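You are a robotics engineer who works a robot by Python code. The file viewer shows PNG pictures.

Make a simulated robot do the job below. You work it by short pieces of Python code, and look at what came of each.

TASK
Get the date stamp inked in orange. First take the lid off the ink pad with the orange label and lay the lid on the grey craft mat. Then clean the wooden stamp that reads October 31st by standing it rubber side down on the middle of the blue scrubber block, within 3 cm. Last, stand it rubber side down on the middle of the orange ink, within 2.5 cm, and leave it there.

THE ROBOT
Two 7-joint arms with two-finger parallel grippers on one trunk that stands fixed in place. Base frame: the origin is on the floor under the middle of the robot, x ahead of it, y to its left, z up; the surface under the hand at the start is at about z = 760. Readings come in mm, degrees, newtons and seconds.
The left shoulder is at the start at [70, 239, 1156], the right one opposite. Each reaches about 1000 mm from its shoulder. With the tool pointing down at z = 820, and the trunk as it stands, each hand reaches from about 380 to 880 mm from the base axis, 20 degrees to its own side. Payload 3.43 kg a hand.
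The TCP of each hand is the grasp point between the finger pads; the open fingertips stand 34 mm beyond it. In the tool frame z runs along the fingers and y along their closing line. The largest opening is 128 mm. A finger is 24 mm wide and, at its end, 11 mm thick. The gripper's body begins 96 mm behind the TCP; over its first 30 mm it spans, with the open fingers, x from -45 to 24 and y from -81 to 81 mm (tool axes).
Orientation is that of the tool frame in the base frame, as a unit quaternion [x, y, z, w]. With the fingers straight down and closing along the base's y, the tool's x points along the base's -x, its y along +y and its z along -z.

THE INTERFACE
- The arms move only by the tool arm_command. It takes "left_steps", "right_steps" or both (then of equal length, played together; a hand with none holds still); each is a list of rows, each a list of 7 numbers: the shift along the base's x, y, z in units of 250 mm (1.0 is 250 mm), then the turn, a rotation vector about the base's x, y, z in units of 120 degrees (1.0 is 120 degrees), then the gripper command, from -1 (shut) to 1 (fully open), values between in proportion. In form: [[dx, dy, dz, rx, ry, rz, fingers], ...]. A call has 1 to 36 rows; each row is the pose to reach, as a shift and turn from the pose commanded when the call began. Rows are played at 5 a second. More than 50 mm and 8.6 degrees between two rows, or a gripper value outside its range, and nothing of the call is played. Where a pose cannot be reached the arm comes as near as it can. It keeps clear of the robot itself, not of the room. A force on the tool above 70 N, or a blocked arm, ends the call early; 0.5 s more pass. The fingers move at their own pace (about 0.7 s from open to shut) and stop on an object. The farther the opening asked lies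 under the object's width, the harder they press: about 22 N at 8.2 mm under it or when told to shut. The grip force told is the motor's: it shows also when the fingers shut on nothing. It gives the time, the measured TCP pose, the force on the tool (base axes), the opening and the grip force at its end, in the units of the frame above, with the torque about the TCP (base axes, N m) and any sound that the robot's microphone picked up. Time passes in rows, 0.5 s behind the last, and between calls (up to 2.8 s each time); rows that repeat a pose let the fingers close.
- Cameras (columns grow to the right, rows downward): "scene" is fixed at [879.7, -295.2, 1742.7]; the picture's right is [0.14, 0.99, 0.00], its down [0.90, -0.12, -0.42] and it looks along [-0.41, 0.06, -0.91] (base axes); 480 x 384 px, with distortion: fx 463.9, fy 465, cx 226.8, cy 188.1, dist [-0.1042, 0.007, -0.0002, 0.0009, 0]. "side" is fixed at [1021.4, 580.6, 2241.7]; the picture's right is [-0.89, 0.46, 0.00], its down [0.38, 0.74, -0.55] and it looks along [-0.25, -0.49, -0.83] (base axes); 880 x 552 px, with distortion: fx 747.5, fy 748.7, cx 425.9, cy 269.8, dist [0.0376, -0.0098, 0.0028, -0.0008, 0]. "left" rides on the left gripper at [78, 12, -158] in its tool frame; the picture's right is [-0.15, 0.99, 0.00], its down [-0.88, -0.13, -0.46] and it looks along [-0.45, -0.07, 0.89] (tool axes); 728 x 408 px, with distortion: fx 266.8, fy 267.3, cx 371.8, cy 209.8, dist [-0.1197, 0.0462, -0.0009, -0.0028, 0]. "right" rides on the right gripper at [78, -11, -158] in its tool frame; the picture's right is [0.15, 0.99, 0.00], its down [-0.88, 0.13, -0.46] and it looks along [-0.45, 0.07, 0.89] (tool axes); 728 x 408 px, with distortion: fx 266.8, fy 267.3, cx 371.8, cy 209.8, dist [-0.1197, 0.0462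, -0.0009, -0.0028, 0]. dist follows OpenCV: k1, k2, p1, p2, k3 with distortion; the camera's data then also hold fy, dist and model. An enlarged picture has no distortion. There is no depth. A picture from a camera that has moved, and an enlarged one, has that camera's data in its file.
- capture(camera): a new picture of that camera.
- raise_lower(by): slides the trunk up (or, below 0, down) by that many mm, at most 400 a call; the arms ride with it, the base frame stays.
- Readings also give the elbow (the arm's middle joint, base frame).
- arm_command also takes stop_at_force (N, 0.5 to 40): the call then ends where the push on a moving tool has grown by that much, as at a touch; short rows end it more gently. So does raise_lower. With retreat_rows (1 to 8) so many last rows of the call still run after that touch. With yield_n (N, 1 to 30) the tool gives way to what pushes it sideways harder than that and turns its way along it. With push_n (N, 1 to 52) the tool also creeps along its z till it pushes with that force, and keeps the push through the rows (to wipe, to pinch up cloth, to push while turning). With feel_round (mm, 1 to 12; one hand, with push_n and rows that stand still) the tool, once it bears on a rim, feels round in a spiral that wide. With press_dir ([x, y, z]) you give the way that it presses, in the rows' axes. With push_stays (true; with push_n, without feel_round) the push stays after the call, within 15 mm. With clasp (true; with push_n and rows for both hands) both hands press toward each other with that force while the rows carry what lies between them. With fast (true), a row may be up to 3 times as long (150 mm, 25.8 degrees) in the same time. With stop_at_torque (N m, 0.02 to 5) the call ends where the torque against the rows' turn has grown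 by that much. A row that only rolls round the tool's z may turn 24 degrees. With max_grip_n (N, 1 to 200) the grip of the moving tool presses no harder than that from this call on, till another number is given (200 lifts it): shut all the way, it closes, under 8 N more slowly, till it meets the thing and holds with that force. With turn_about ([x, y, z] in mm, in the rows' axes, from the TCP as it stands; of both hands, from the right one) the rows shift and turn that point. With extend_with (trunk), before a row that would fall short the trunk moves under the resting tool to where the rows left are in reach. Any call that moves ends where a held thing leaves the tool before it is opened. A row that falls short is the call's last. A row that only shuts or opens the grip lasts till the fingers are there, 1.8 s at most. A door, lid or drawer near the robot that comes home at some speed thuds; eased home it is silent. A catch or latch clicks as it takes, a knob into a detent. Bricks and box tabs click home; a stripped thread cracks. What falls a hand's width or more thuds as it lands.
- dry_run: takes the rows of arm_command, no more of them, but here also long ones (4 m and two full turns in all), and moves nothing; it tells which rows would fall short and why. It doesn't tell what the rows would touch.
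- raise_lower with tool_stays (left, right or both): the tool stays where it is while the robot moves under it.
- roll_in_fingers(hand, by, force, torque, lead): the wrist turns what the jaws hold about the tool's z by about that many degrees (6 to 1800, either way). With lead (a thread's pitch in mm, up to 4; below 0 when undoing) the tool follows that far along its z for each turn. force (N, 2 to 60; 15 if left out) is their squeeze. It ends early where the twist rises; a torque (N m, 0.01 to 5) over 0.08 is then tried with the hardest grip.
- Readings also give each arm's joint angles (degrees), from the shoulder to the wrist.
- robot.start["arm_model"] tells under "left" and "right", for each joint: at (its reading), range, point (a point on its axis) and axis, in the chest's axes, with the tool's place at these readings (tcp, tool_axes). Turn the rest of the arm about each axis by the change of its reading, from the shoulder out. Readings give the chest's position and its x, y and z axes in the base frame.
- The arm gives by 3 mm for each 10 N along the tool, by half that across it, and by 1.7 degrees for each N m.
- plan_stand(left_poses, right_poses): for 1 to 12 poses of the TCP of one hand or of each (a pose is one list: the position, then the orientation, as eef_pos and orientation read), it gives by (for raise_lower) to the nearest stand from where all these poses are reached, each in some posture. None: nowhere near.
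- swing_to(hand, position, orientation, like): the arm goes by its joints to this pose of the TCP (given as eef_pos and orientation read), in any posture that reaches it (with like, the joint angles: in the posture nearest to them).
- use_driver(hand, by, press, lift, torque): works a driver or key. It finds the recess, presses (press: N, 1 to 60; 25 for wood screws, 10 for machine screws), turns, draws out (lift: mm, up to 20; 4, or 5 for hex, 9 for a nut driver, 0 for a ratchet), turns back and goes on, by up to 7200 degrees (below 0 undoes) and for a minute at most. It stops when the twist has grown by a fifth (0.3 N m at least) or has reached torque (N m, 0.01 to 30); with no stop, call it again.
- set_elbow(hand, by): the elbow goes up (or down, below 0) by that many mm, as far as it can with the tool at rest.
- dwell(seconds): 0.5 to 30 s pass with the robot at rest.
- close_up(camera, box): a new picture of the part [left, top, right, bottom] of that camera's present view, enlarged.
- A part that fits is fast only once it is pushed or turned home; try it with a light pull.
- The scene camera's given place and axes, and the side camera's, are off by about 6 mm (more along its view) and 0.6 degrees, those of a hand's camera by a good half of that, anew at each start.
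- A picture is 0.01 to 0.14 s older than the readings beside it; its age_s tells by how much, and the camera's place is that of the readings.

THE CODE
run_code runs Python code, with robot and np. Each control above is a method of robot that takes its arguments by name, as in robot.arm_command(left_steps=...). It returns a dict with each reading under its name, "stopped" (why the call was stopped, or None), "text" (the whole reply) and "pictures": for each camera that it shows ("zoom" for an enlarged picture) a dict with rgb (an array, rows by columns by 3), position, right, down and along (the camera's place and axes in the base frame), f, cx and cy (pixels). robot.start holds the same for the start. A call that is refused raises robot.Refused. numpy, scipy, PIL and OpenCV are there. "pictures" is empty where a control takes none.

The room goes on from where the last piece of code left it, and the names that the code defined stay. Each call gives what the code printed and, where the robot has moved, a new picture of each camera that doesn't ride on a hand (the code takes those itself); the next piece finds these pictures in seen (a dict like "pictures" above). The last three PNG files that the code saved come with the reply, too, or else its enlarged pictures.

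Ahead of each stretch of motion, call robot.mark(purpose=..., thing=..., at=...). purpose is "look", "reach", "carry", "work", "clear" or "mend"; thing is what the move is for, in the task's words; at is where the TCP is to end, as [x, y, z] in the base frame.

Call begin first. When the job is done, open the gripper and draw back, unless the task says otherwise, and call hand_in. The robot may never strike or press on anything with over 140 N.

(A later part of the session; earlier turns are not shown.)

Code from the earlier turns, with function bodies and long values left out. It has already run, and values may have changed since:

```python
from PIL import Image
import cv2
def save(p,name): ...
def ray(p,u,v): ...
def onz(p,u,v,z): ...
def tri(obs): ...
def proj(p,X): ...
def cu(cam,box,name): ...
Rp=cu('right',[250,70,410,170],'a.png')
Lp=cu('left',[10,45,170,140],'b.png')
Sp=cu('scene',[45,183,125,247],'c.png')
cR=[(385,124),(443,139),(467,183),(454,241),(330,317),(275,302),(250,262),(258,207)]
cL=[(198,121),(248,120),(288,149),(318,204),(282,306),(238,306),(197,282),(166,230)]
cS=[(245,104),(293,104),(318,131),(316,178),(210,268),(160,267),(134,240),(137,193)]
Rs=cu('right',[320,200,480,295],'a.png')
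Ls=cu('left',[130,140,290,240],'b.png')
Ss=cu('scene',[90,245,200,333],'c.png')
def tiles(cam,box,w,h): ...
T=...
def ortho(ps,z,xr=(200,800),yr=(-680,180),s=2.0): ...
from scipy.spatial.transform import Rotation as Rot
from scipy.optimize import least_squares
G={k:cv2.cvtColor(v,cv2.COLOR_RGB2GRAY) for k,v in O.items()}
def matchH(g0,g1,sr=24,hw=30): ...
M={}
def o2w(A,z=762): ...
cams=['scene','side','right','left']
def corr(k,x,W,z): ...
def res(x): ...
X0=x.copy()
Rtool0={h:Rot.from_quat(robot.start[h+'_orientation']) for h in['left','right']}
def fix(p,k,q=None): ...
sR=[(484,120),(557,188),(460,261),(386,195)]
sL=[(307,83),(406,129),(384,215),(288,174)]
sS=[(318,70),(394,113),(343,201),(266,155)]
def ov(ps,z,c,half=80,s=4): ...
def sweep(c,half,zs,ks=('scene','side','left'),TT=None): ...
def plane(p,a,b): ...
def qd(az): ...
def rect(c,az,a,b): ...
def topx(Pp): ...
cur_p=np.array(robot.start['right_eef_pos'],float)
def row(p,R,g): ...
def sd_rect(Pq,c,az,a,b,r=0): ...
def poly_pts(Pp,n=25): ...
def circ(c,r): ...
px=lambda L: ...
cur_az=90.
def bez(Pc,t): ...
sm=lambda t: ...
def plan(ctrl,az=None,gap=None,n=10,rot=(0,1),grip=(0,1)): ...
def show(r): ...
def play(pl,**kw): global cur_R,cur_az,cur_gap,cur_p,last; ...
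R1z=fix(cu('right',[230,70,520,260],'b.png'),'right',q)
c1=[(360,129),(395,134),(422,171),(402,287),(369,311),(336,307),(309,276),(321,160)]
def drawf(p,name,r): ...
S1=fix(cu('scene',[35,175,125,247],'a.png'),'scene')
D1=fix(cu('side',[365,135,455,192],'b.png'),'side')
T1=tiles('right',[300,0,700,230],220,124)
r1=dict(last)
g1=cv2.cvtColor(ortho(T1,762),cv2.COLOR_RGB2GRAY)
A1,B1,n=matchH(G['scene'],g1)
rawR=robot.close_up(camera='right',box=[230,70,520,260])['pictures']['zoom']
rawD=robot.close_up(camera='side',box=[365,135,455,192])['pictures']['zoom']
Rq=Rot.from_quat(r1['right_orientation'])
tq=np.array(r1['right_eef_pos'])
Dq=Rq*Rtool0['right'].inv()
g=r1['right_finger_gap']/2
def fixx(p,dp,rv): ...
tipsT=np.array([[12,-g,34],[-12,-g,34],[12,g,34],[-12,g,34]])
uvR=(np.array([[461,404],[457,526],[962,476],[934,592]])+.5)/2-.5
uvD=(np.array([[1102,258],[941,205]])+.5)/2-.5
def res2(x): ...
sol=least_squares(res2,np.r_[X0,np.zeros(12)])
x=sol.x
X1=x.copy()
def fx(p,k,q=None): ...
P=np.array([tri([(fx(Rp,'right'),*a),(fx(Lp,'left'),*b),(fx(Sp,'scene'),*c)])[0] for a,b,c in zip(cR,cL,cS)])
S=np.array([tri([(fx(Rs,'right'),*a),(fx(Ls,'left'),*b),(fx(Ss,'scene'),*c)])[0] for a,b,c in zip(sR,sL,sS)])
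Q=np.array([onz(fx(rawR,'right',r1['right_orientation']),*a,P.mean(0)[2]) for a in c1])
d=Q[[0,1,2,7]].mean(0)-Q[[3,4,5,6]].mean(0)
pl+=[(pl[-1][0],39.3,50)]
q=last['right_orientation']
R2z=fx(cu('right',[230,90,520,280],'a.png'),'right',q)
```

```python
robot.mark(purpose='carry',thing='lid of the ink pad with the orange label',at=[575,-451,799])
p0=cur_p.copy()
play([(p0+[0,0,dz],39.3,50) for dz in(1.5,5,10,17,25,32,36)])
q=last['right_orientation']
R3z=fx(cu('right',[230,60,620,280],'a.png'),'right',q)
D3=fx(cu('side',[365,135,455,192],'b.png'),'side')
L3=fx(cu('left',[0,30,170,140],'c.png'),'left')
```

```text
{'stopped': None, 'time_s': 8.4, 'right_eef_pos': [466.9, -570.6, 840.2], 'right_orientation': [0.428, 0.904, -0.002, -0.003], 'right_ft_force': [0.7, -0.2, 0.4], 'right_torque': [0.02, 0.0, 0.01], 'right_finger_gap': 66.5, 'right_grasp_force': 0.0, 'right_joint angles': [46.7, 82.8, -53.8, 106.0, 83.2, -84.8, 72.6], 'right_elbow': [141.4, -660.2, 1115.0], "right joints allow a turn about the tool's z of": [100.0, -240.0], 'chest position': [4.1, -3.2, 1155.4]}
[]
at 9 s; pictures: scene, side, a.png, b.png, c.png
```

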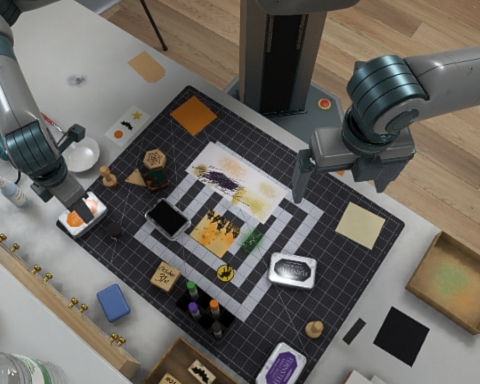

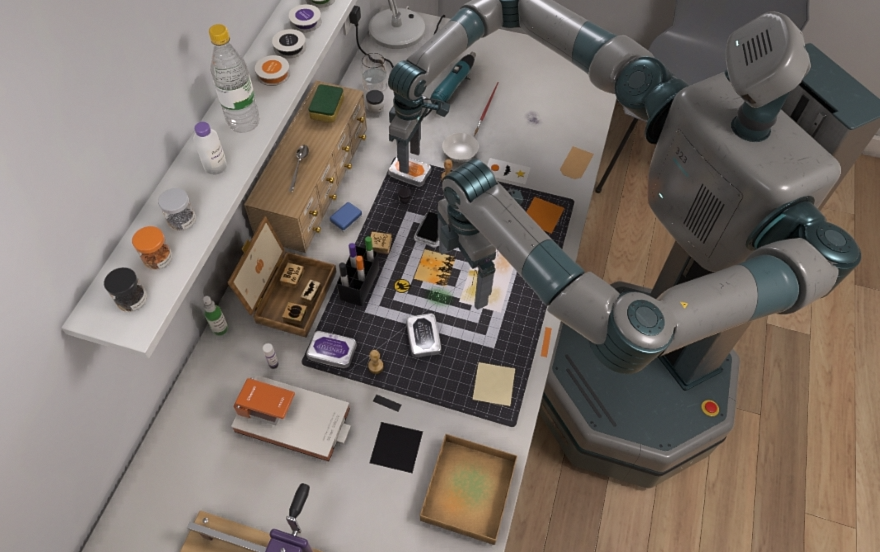

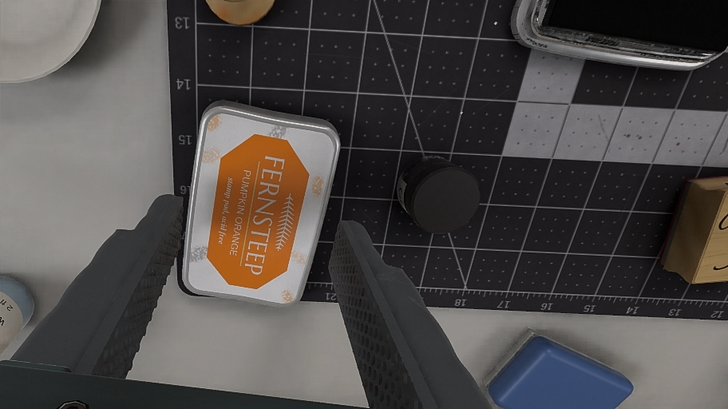

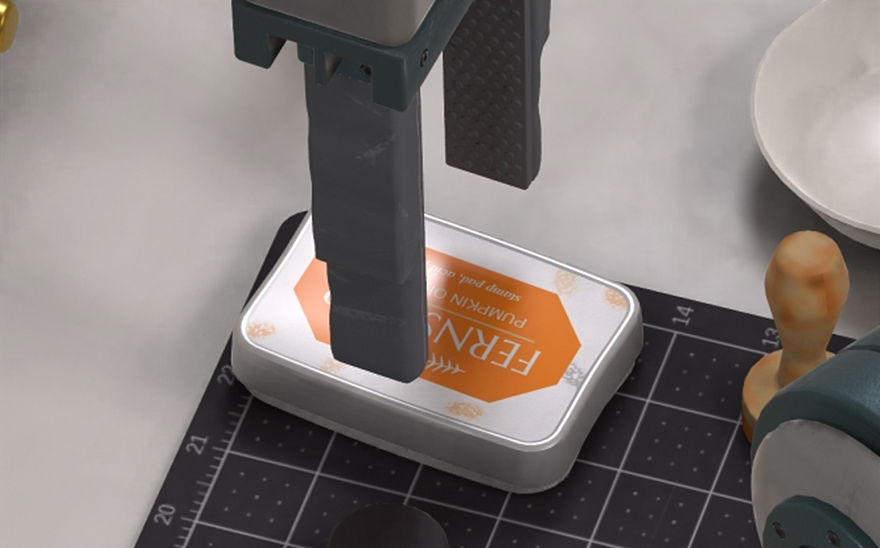

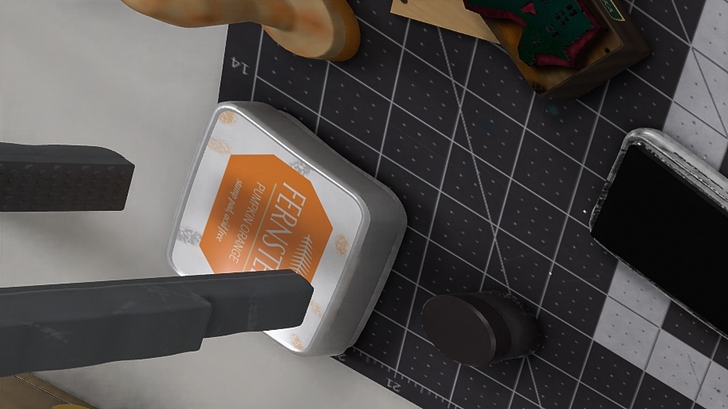

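```python
print(last['text'])
R4z=fx(cu('right',[290,100,470,240],'a.png'),'right',q)
ims=[ov([p],z,(468,-570),70,6) for p,z in[(fx(rawR,'right',r1['right_orientation']),778),(R2z,778),(R4z,778)]]
out=[]
for im in ims:
    Mx=cv2.getRotationMatrix2D((420,420),90-39.3,1);im=cv2.warpAffine(im,Mx,(840,840))[60:780,120:720].copy()
    for k in range(-45,50,5): cv2.line(im,(300+6*k,355),(300+6*k,365 if k%10 else 372),(0,255,0),1)
    out.append(im)
Image.fromarray(np.hstack(out)).save('b.png')
L4=fx(cu('left',[20,55,140,135],'c.png'),'left')
```

```text
time_s: 8.4
left_eef_pos: [597.3, -74.2, 1071.5]
left_orientation: [0.001, 1.0, 0.001, -0.002]
left_ft_force: [-0.5, -0.4, 0.1]
left_torque: [-0.02, 0.05, -0.03]
left_finger_gap: 127.9
left_grasp_force: 0.1
left_joint angles: [101.6, 4.8, -82.5, 80.4, -79.9, 100.1, -102.7]
left_elbow: [487.9, 240.0, 1247.6]
right_eef_pos: [466.9, -570.6, 840.2]
right_orientation: [0.428, 0.904, -0.002, -0.003]
right_ft_force: [0.7, -0.2, 0.4]
right_torque: [0.02, 0.0, 0.01]
right_finger_gap: 66.5
right_grasp_force: 0.0
right_joint angles: [46.7, 82.8, -53.8, 106.0, 83.2, -84.8, 72.6]
right_elbow: [141.4, -660.2, 1115.0]
right joints allow a turn about the tool's z of: [100.0, -240.0]
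trunk travel left (down, up): [-636.0, 304.0]
chest position: [4.1, -3.2, 1155.4]
chest axes: [[1.0, 0.0, -0.0037], [0.0, 1.0, 0.0023], [0.0037, -0.0023, 1.0]]
at 9 s; pictures: a.png, b.png, c.png
```

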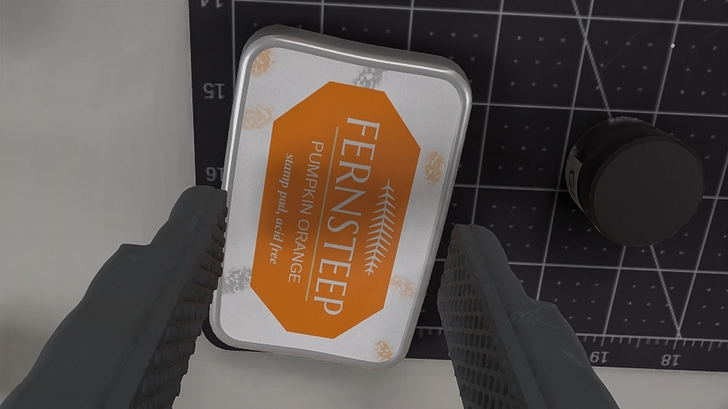

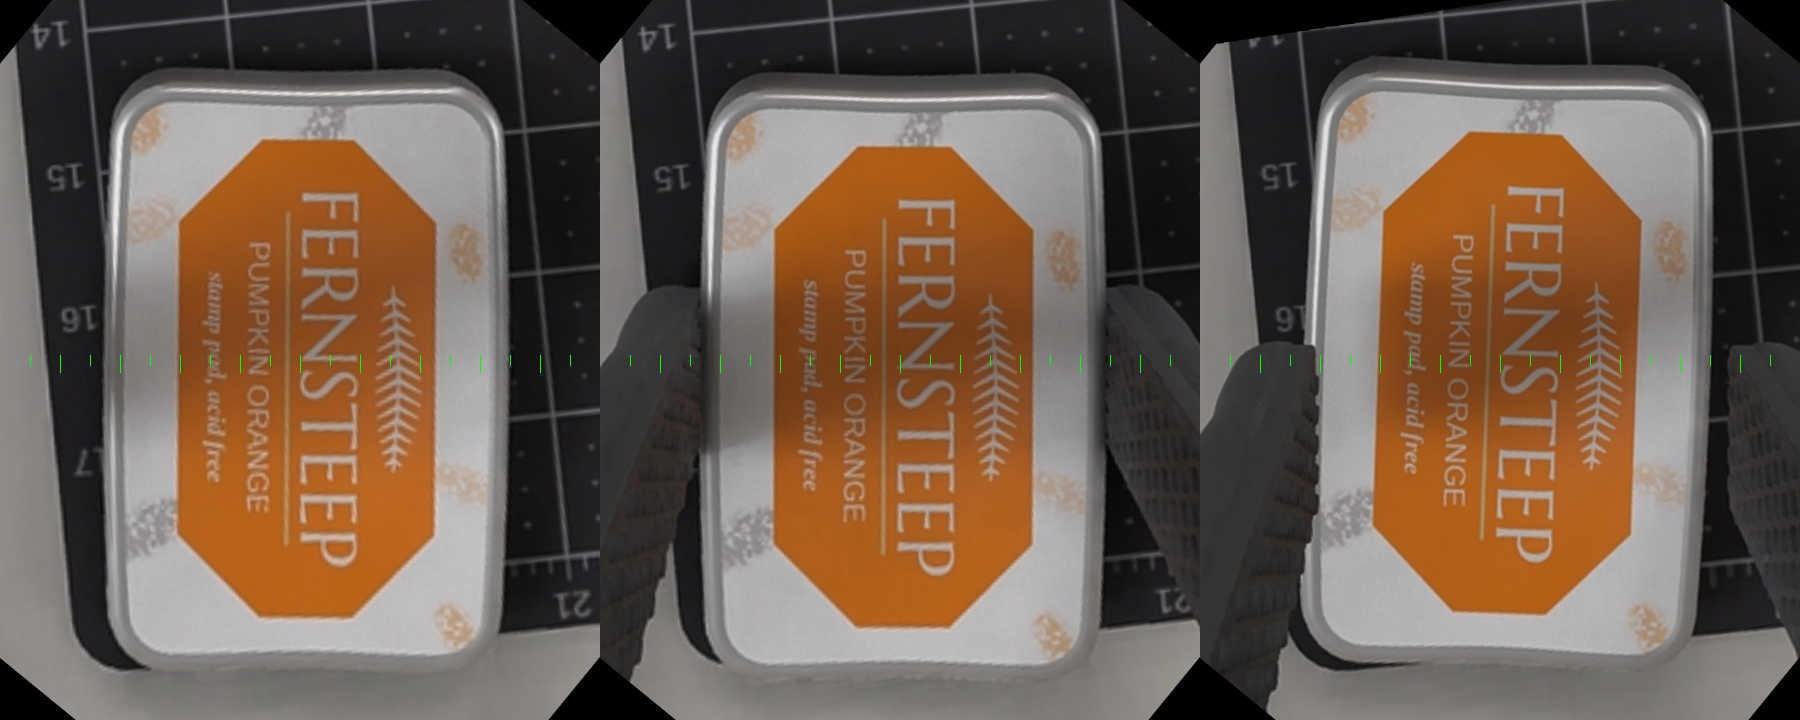

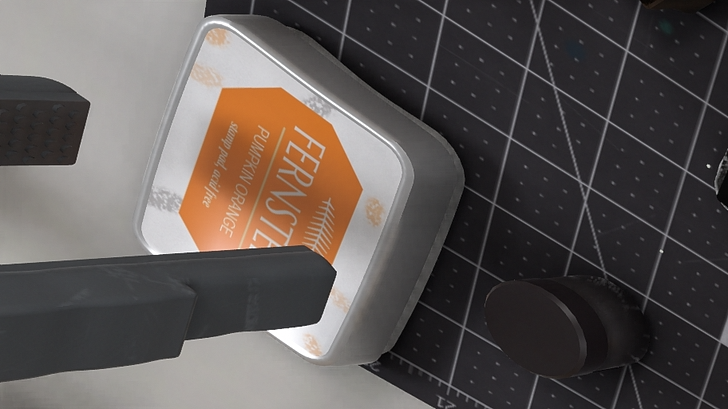

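```python
c4=[(329,80),(384,91),(423,149),(381,311),(334,339),(288,332),(250,286),(273,122)]
Q=np.array([onz(R4z,*a,781.6) for a in c4]);d=Q[[0,1,2,7]].mean(0)-Q[[3,4,5,6]].mean(0);c=Q.mean(0);az=np.degrees(np.arctan2(d[1],d[0]))-90;print(c,az)
off=np.array(last['right_eef_pos'])-cur_p;print(off)
tgt=np.array([c[0]-off[0],c[1]-off[1],802.8])
robot.mark(purpose='mend',thing='lid of the ink pad with the orange label',at=[float(c[0]),float(c[1]),804.5])
pl=plan([[tgt[0],tgt[1],825],tgt],az=az,gap=82,n=7,rot=(0,0.6),grip=(0,0.1))
pl+=[(pl[-1][0],az,0)]
play(pl,max_grip_n=200)
q=last['right_orientation']
R5z=fx(cu('right',[230,90,520,280],'a.png'),'right',q)
D5=fx(cu('side',[365,135,455,192],'b.png'),'side')
L5=fx(cu('left',[20,55,140,135],'c.png'),'left')
```

```text
[ 469.58 -570.09  781.6 ] 37.349091553315006
[-2.  -0.9  1. ]
{'stopped': None, 'time_s': 11.7, 'right_eef_pos': [469.7, -569.9, 803.4], 'right_orientation': [0.445, 0.896, -0.001, -0.002], 'right_ft_force': [0.2, -1.0, 1.0], 'right_torque': [-0.03, -0.05, -0.02], 'right_finger_gap': 65.8, 'right_grasp_force': 22.3, 'right_joint angles': [43.7, 81.2, -55.2, 104.0, 81.0, -80.9, 74.3], 'right_elbow': [148.5, -657.5, 1103.0], "right joints allow a turn about the tool's z of": [90.0, -240.0], 'chest position': [4.1, -3.2, 1155.4]}
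[]
at 12 s; pictures: scene, side, a.png, b.png, c.png
```

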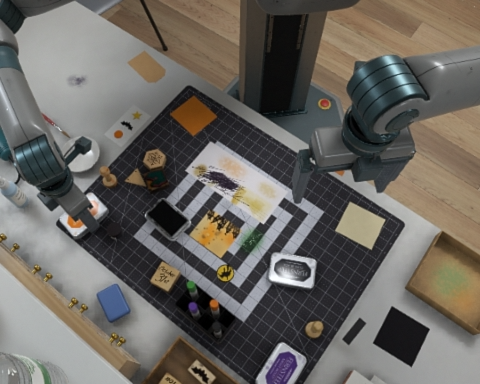

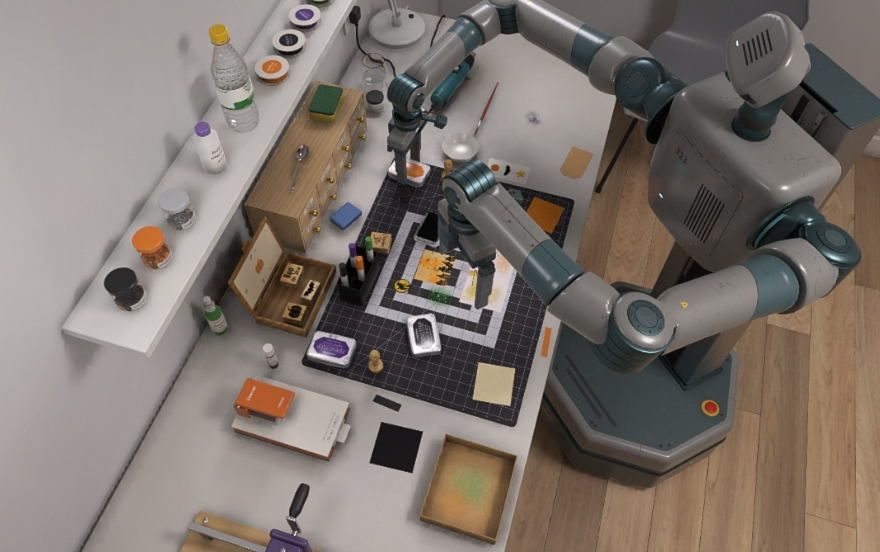

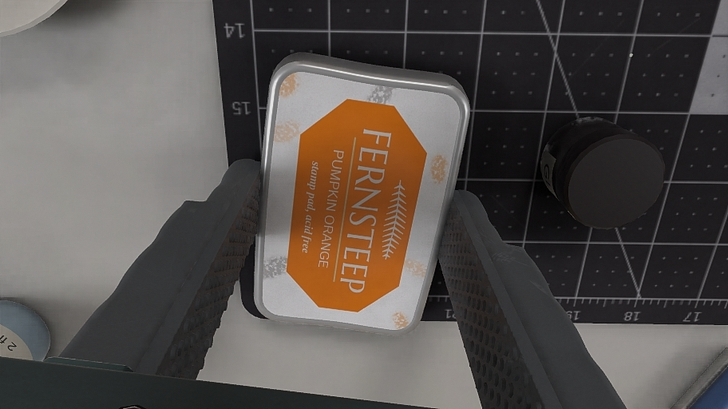

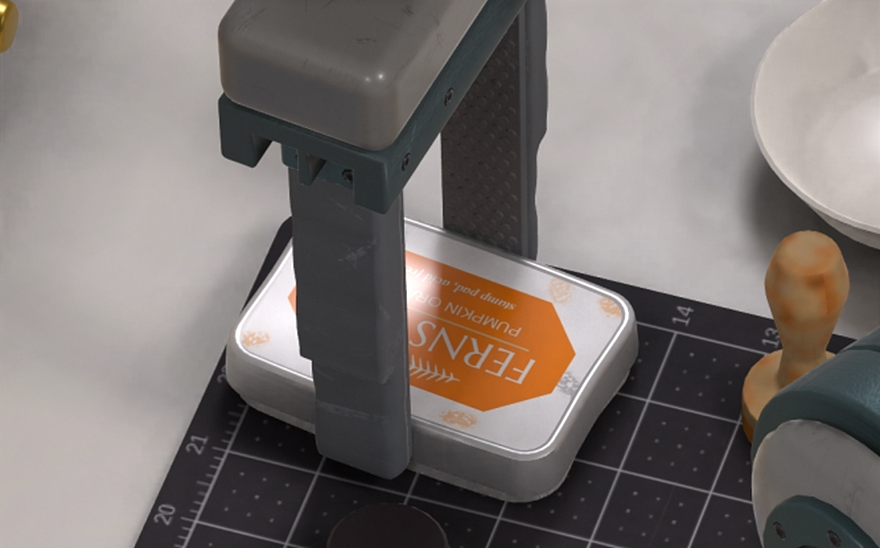

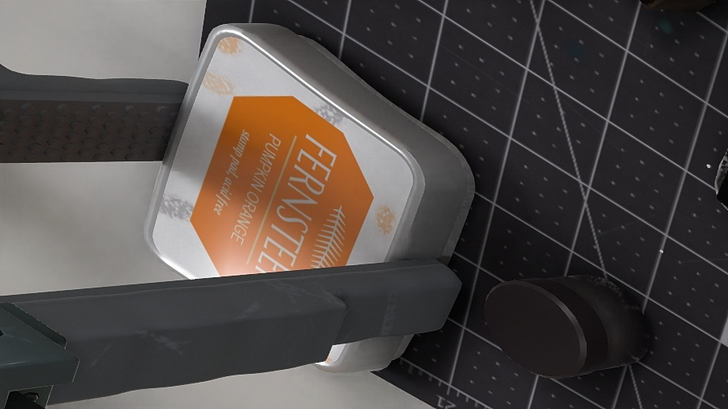

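```python
robot.mark(purpose='carry',thing='lid of the ink pad with the orange label',at=[575,-451,798])
p0=cur_p.copy()
play([(p0+[0,0,dz],cur_az,0) for dz in(1.5,4,8,13,18,22)])
q=last['right_orientation']
R3z=fx(cu('right',[230,60,620,280],'a.png'),'right',q)
D3=fx(cu('side',[365,135,455,192],'b.png'),'side')
L3=fx(cu('left',[0,30,170,140],'c.png'),'left')
```

```text
{'stopped': None, 'time_s': 13.2, 'right_eef_pos': [471.1, -570.4, 826.1], 'right_orientation': [0.445, 0.896, -0.001, -0.002], 'right_ft_force': [-0.4, 0.2, 0.1], 'right_torque': [0.0, -0.01, -0.01], 'right_finger_gap': 65.8, 'right_grasp_force': 22.4, 'right_joint angles': [45.3, 81.9, -53.9, 104.7, 82.3, -83.5, 74.2], 'right_elbow': [146.6, -660.6, 1106.0], "right joints allow a turn about the tool's z of": [90.0, -240.0], 'chest position': [4.2, -3.2, 1155.4]}
[]
at 13 s; pictures: scene, side, a.png, b.png, c.png
```

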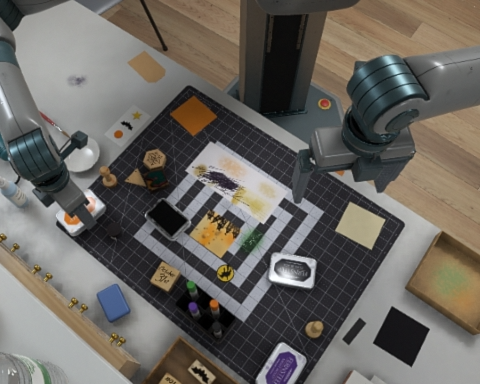

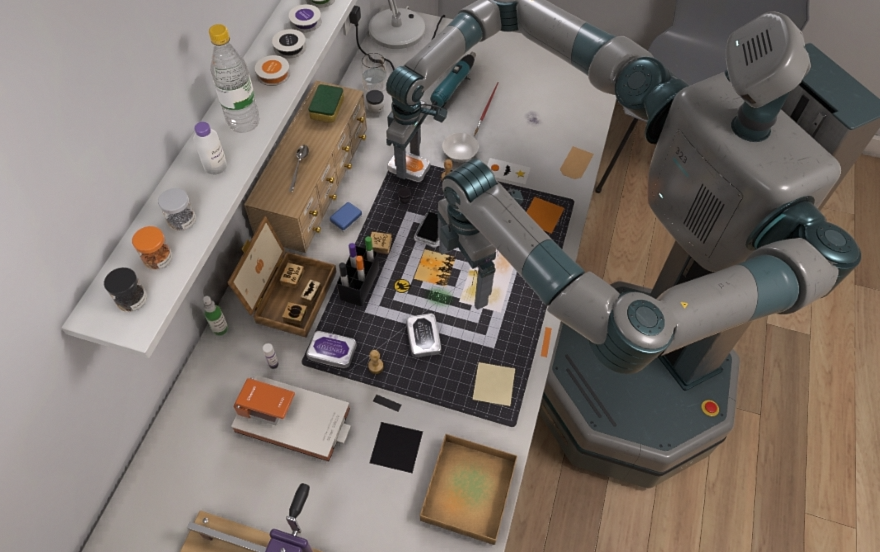

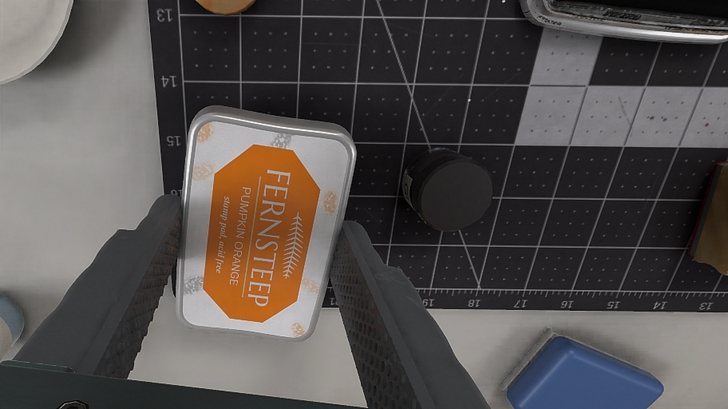

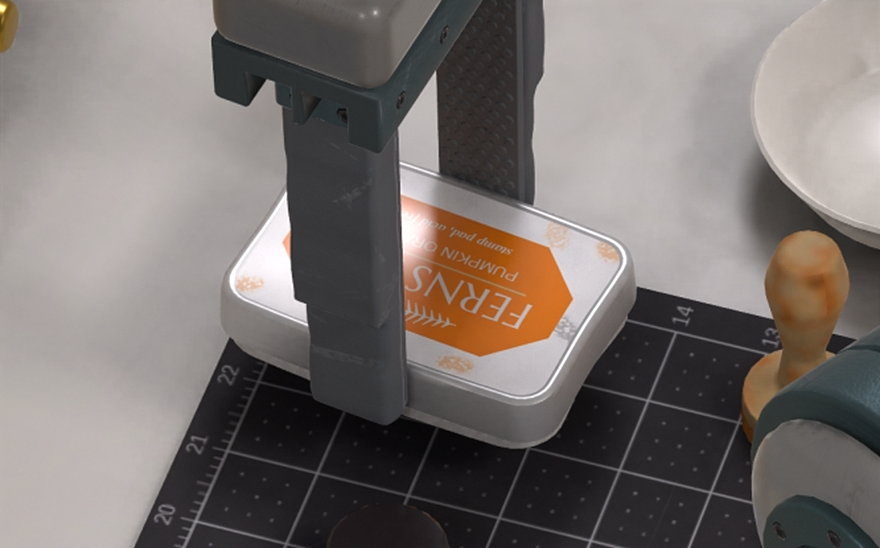

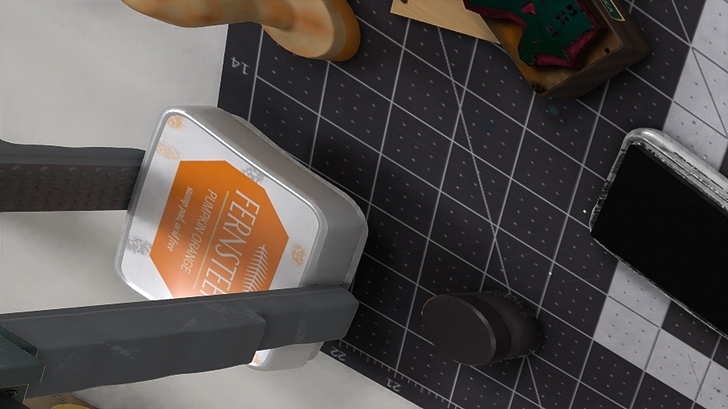

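```python
def enh(p,name,g=0.7,k=1.5):
    im=(255*(np.asarray(p['rgb'])/255.)**g).astype(np.uint8);im=cv2.resize(im,None,fx=k,fy=k,interpolation=cv2.INTER_CUBIC);Image.fromarray(im).save(name)
Da1=fx(cu('side',[382,150,436,184],'a.png'),'side');enh(Da1,'a.png')
La1=fx(cu('left',[20,55,110,130],'b.png'),'left');enh(La1,'b.png',k=2)
Ra1=fx(cu('right',[490,0,660,95],'c.png'),'right',q);enh(Ra1,'c.png',k=2)
```

```text
at 13 s; pictures: a.png, b.png, c.png
```

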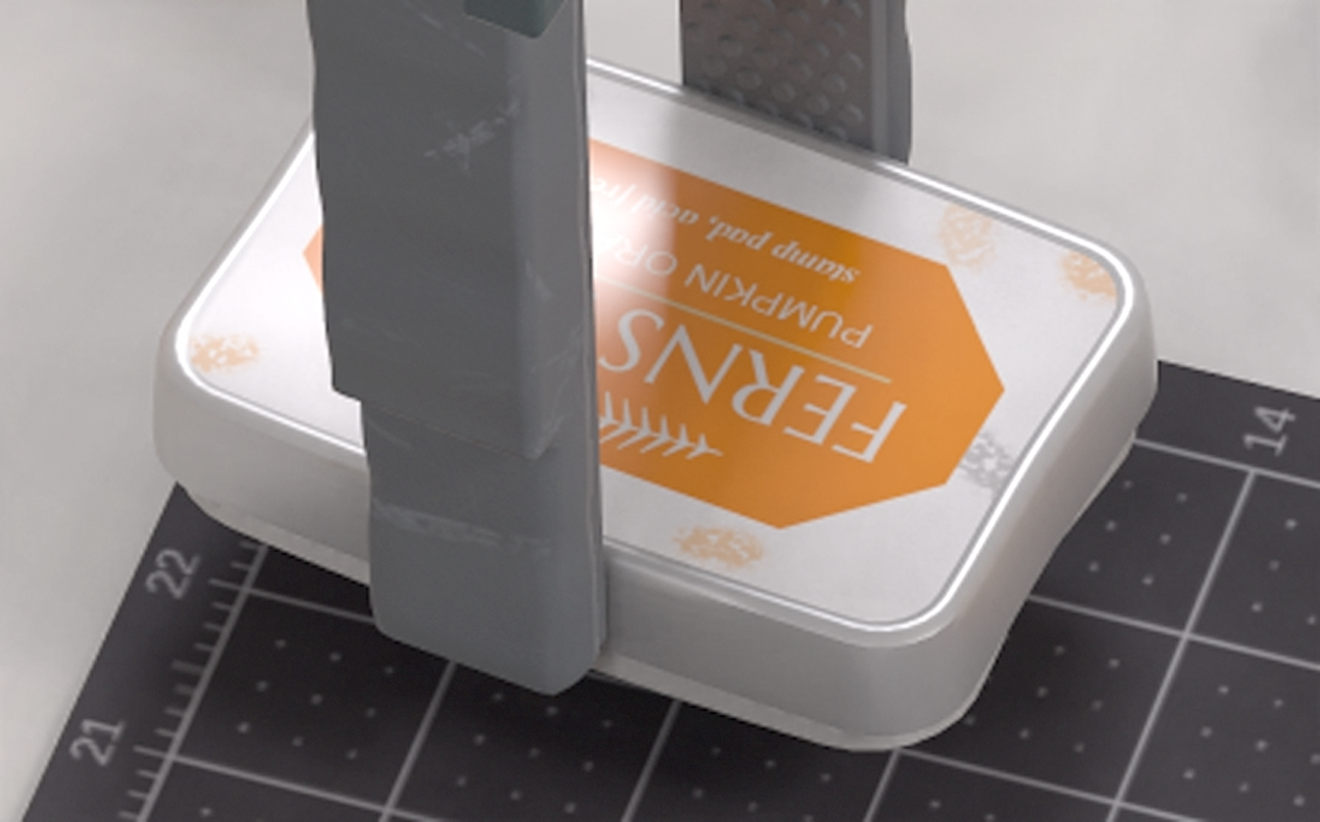

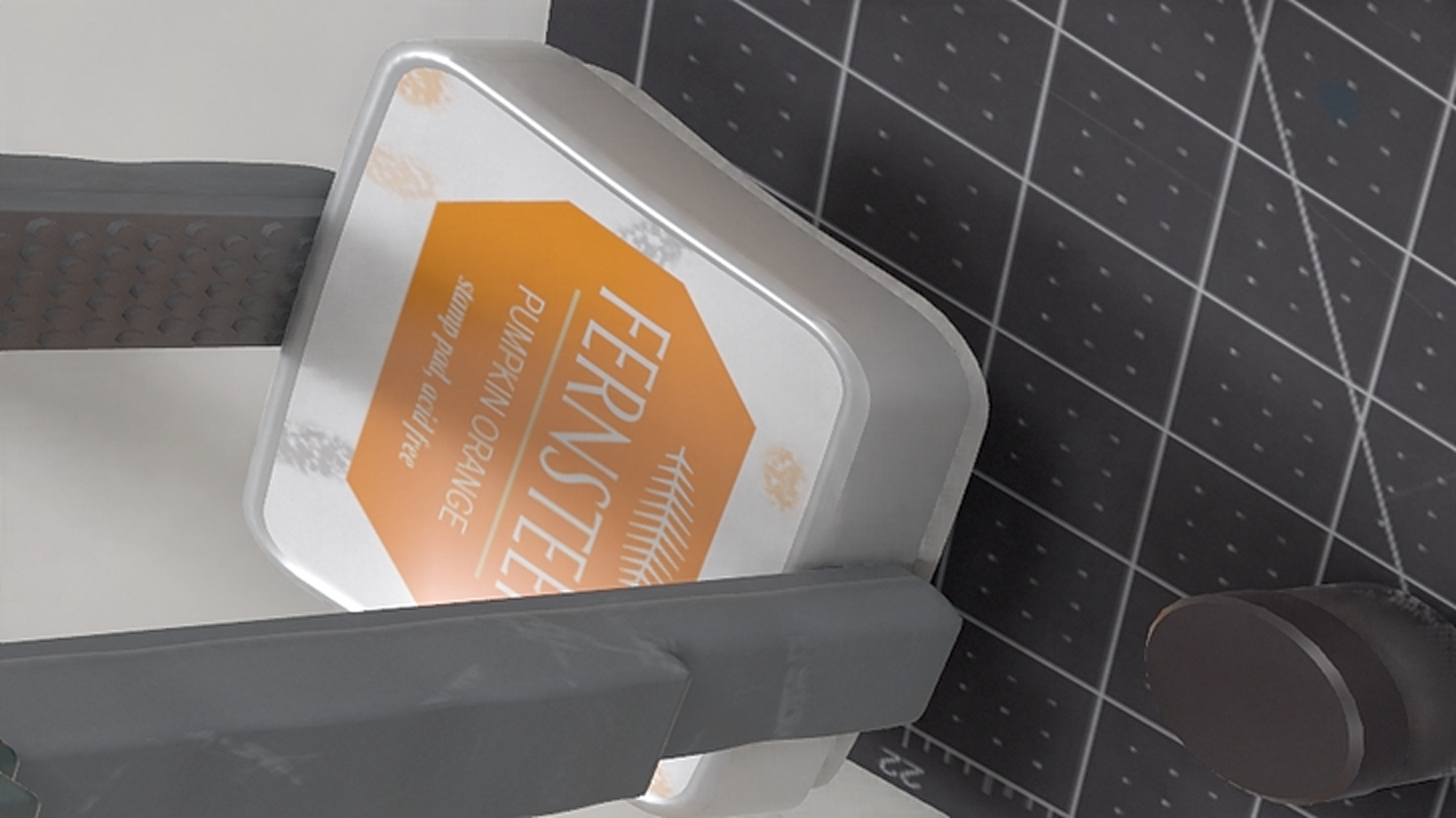

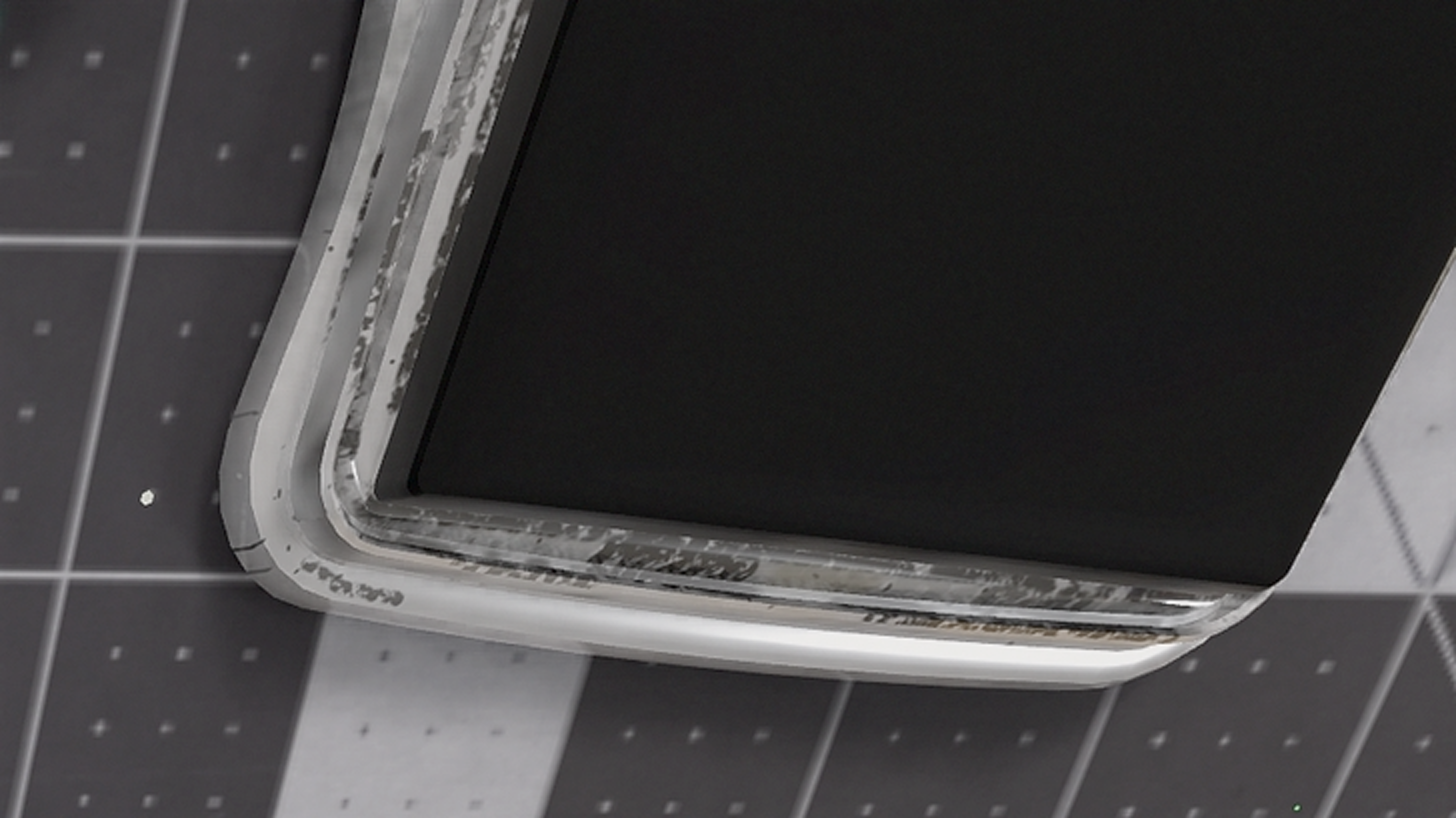

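```python
FT={k:[fx(p,k) for p in v] for k,v in T.items()}
Sb=fx(cu('scene',[128,188,208,252],'a.png'),'scene')
Lb=fx(cu('left',[140,60,240,130],'a.png'),'left')
out=[]
for ps,z in[([Sb],768.3),([Lb],768.3),(FT['right'],768.3)]:
    im=ov(ps,z,(502.5,-380.5),70,6);im=(255*(im/255.)**0.7).astype(np.uint8)
    Mx=cv2.getRotationMatrix2D((420,420),-38,1);im=cv2.warpAffine(im,Mx,(840,840))[60:780,120:720].copy()
    for k in range(-45,50,5): cv2.line(im,(300+6*k,355),(300+6*k,365 if k%10 else 372),(0,255,0),1)
    out.append(im)
Image.fromarray(np.hstack(out)).save('b.png')
Dv=fx(cu('side',[300,325,366,372],'a.png'),'side');enh(Dv,'a.png')
Lv=fx(cu('left',[300,225,380,285],'c.png'),'left');enh(Lv,'c.png')
```

```text
at 13 s; pictures: b.png, a.png, c.png
```

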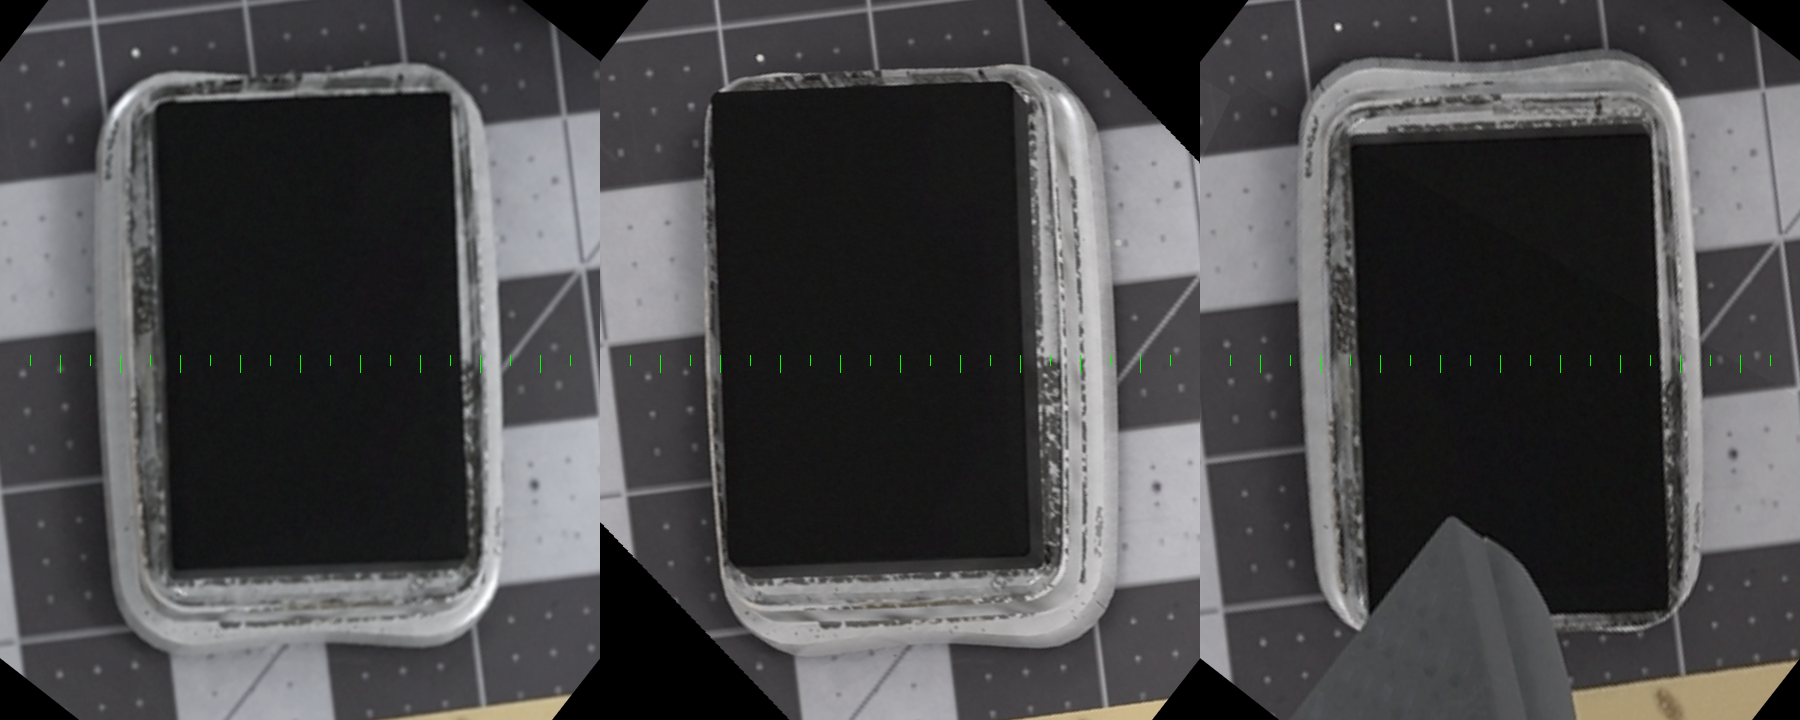

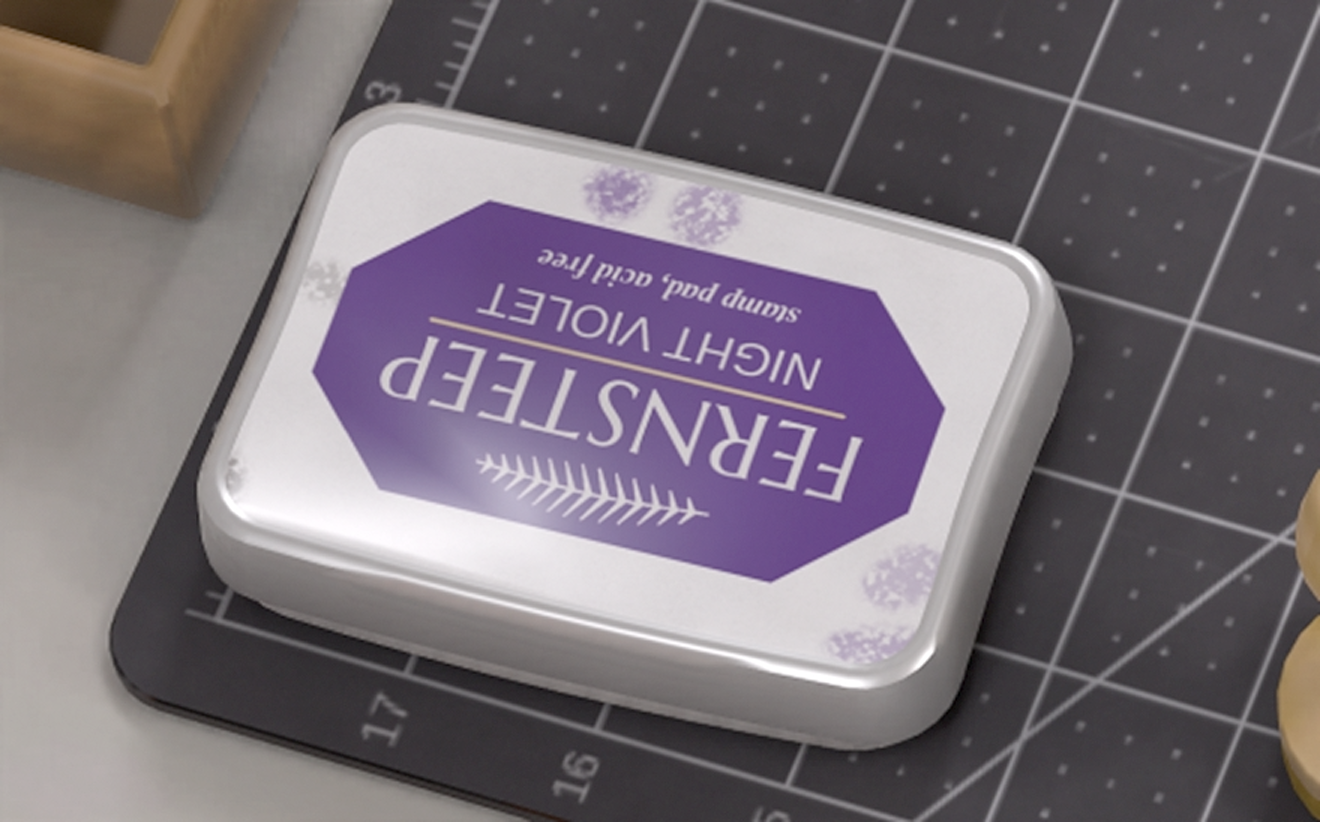

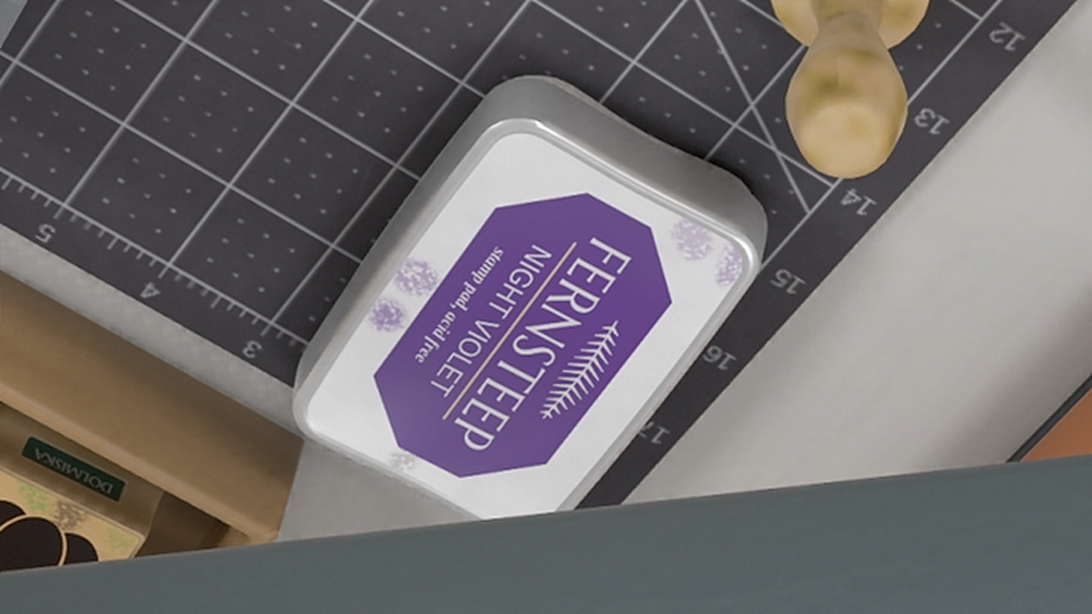

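```python
robot.mark(purpose='mend',thing='lid of the ink pad with the orange label',at=[470,-570,809])
a=cur_az
pl=[(p0+[0,0,dz],a,0) for dz in(19,13,7,3,0.8,0)]+[(p0,a,74)]
play(pl)
pl=[(p0+[-0.7,0.2,dz],a,74) for dz in(2.5,5.2)]+[(p0+[-0.7,0.2,5.2],a,0)]
play(pl)
La2=fx(cu('left',[20,55,120,135],'b.png'),'left');enh(La2,'b.png',k=1.5)
Da2=fx(cu('side',[382,152,438,188],'a.png'),'side');enh(Da2,'a.png',k=1)
```

```text
{'stopped': None, 'time_s': 15.0, 'right_eef_pos': [471.2, -569.3, 804.4], 'right_orientation': [0.445, 0.896, 0.001, 0.002], 'right_ft_force': [0.1, 0.2, -0.6], 'right_torque': [-0.02, 0.01, 0.0], 'right_finger_gap': 73.6, 'right_grasp_force': 0.0, 'right_joint angles': [43.3, 81.4, -54.8, 104.3, 80.9, -80.5, 74.4], 'right_elbow': [146.0, -660.0, 1099.4], "right joints allow a turn about the tool's z of": [90.0, -240.0], 'chest position': [4.2, -3.2, 1155.4]}
[]
{'stopped': None, 'time_s': 16.7, 'right_eef_pos': [468.6, -568.3, 810.4], 'right_orientation': [0.445, 0.896, -0.001, 0.0], 'right_ft_force': [0.3, -0.8, 0.6], 'right_torque': [0.06, 0.03, -0.01], 'right_finger_gap': 65.6, 'right_grasp_force': 21.9, 'right_joint angles': [43.7, 81.5, -54.5, 104.7, 81.0, -81.5, 74.7], 'right_elbow': [143.1, -659.4, 1104.9], "right joints allow a turn about the tool's z of": [90.0, -240.0], 'chest position': [4.1, -3.2, 1155.4]}
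[]
at 17 s; pictures: scene, side, b.png, a.png
```

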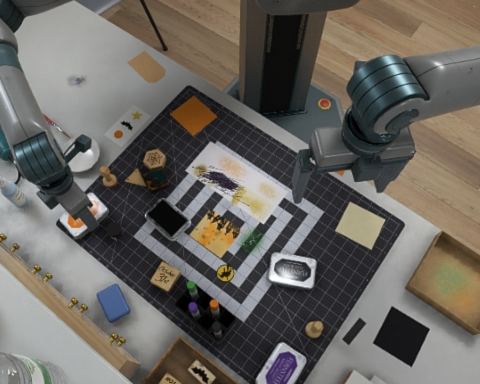

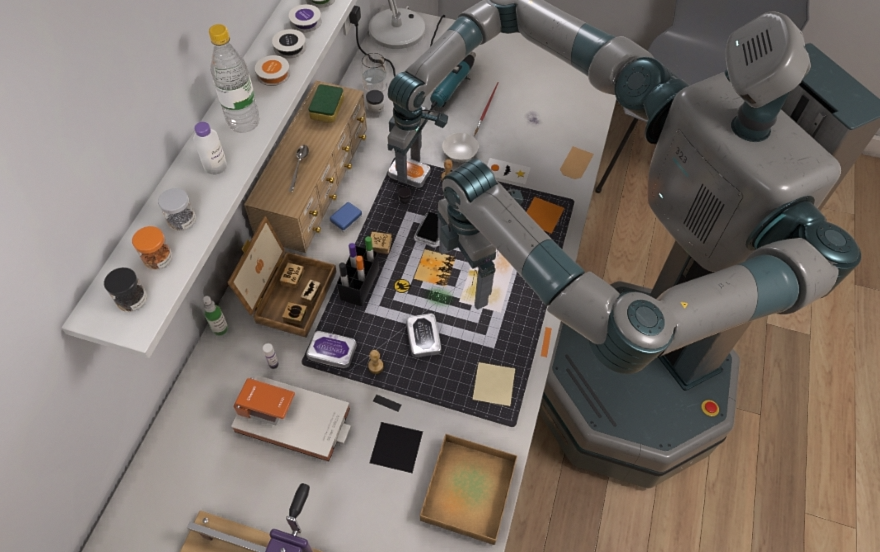

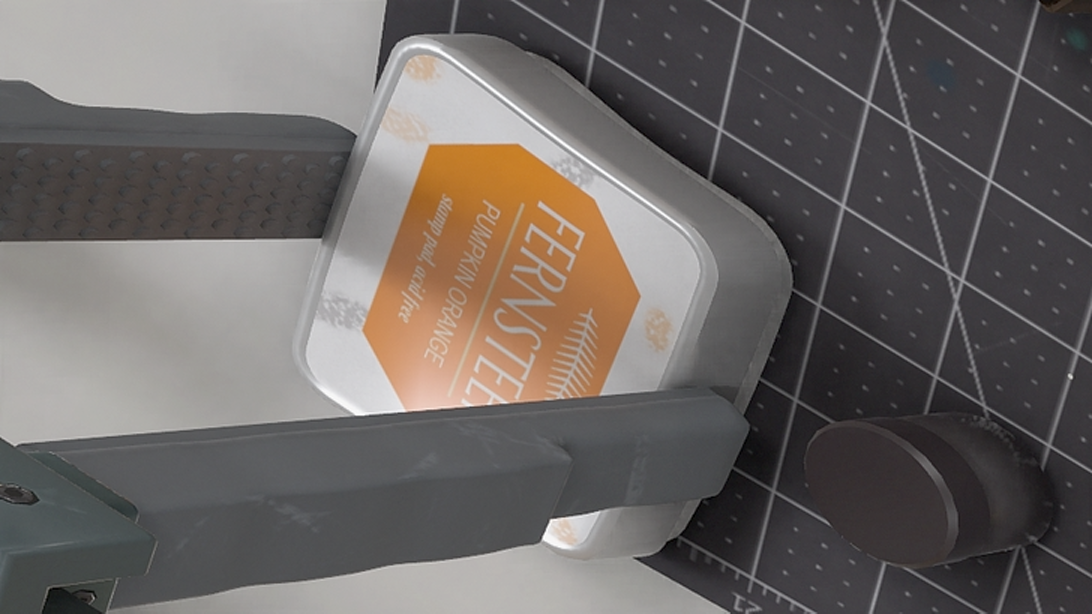

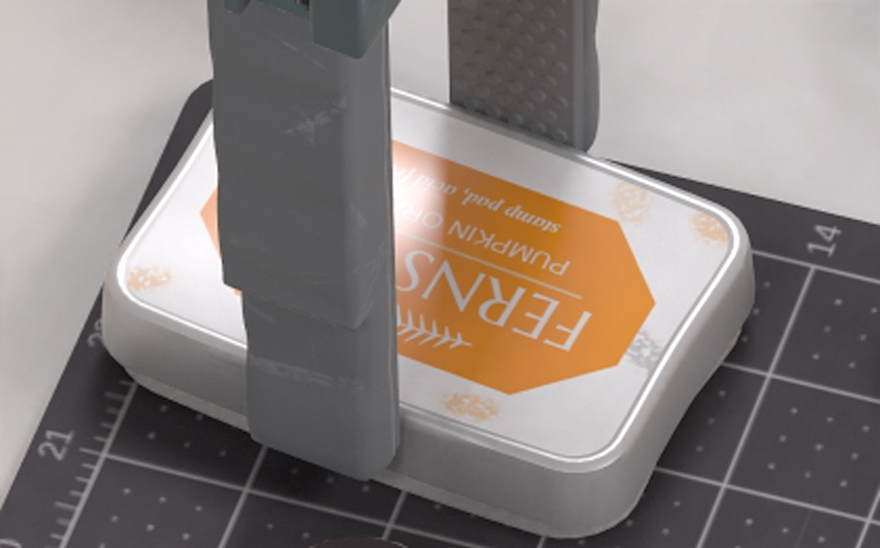

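```python
robot.mark(purpose='carry',thing='lid of the ink pad with the orange label',at=[575,-451,804])
p1=cur_p.copy()
play([(p1+[0,0,dz],cur_az,0) for dz in(1.5,4,8,12,15)])
La2=fx(cu('left',[15,55,120,135],'b.png'),'left');enh(La2,'b.png',k=1.5)
Da2=fx(cu('side',[382,150,438,188],'a.png'),'side');enh(Da2,'a.png',k=1)
```

```text
{'stopped': None, 'time_s': 18.1, 'right_eef_pos': [469.6, -568.8, 824.2], 'right_orientation': [0.445, 0.896, -0.002, 0.0], 'right_ft_force': [-0.2, -0.3, 0.2], 'right_torque': [0.0, 0.01, -0.02], 'right_finger_gap': 65.6, 'right_grasp_force': 22.2, 'right_joint angles': [44.7, 82.0, -53.6, 105.3, 81.9, -83.3, 74.7], 'right_elbow': [146.4, -661.4, 1106.2], "right joints allow a turn about the tool's z of": [90.0, -240.0], 'chest position': [4.1, -3.2, 1155.4]}
[]
at 18 s; pictures: scene, side, b.png, a.png
```

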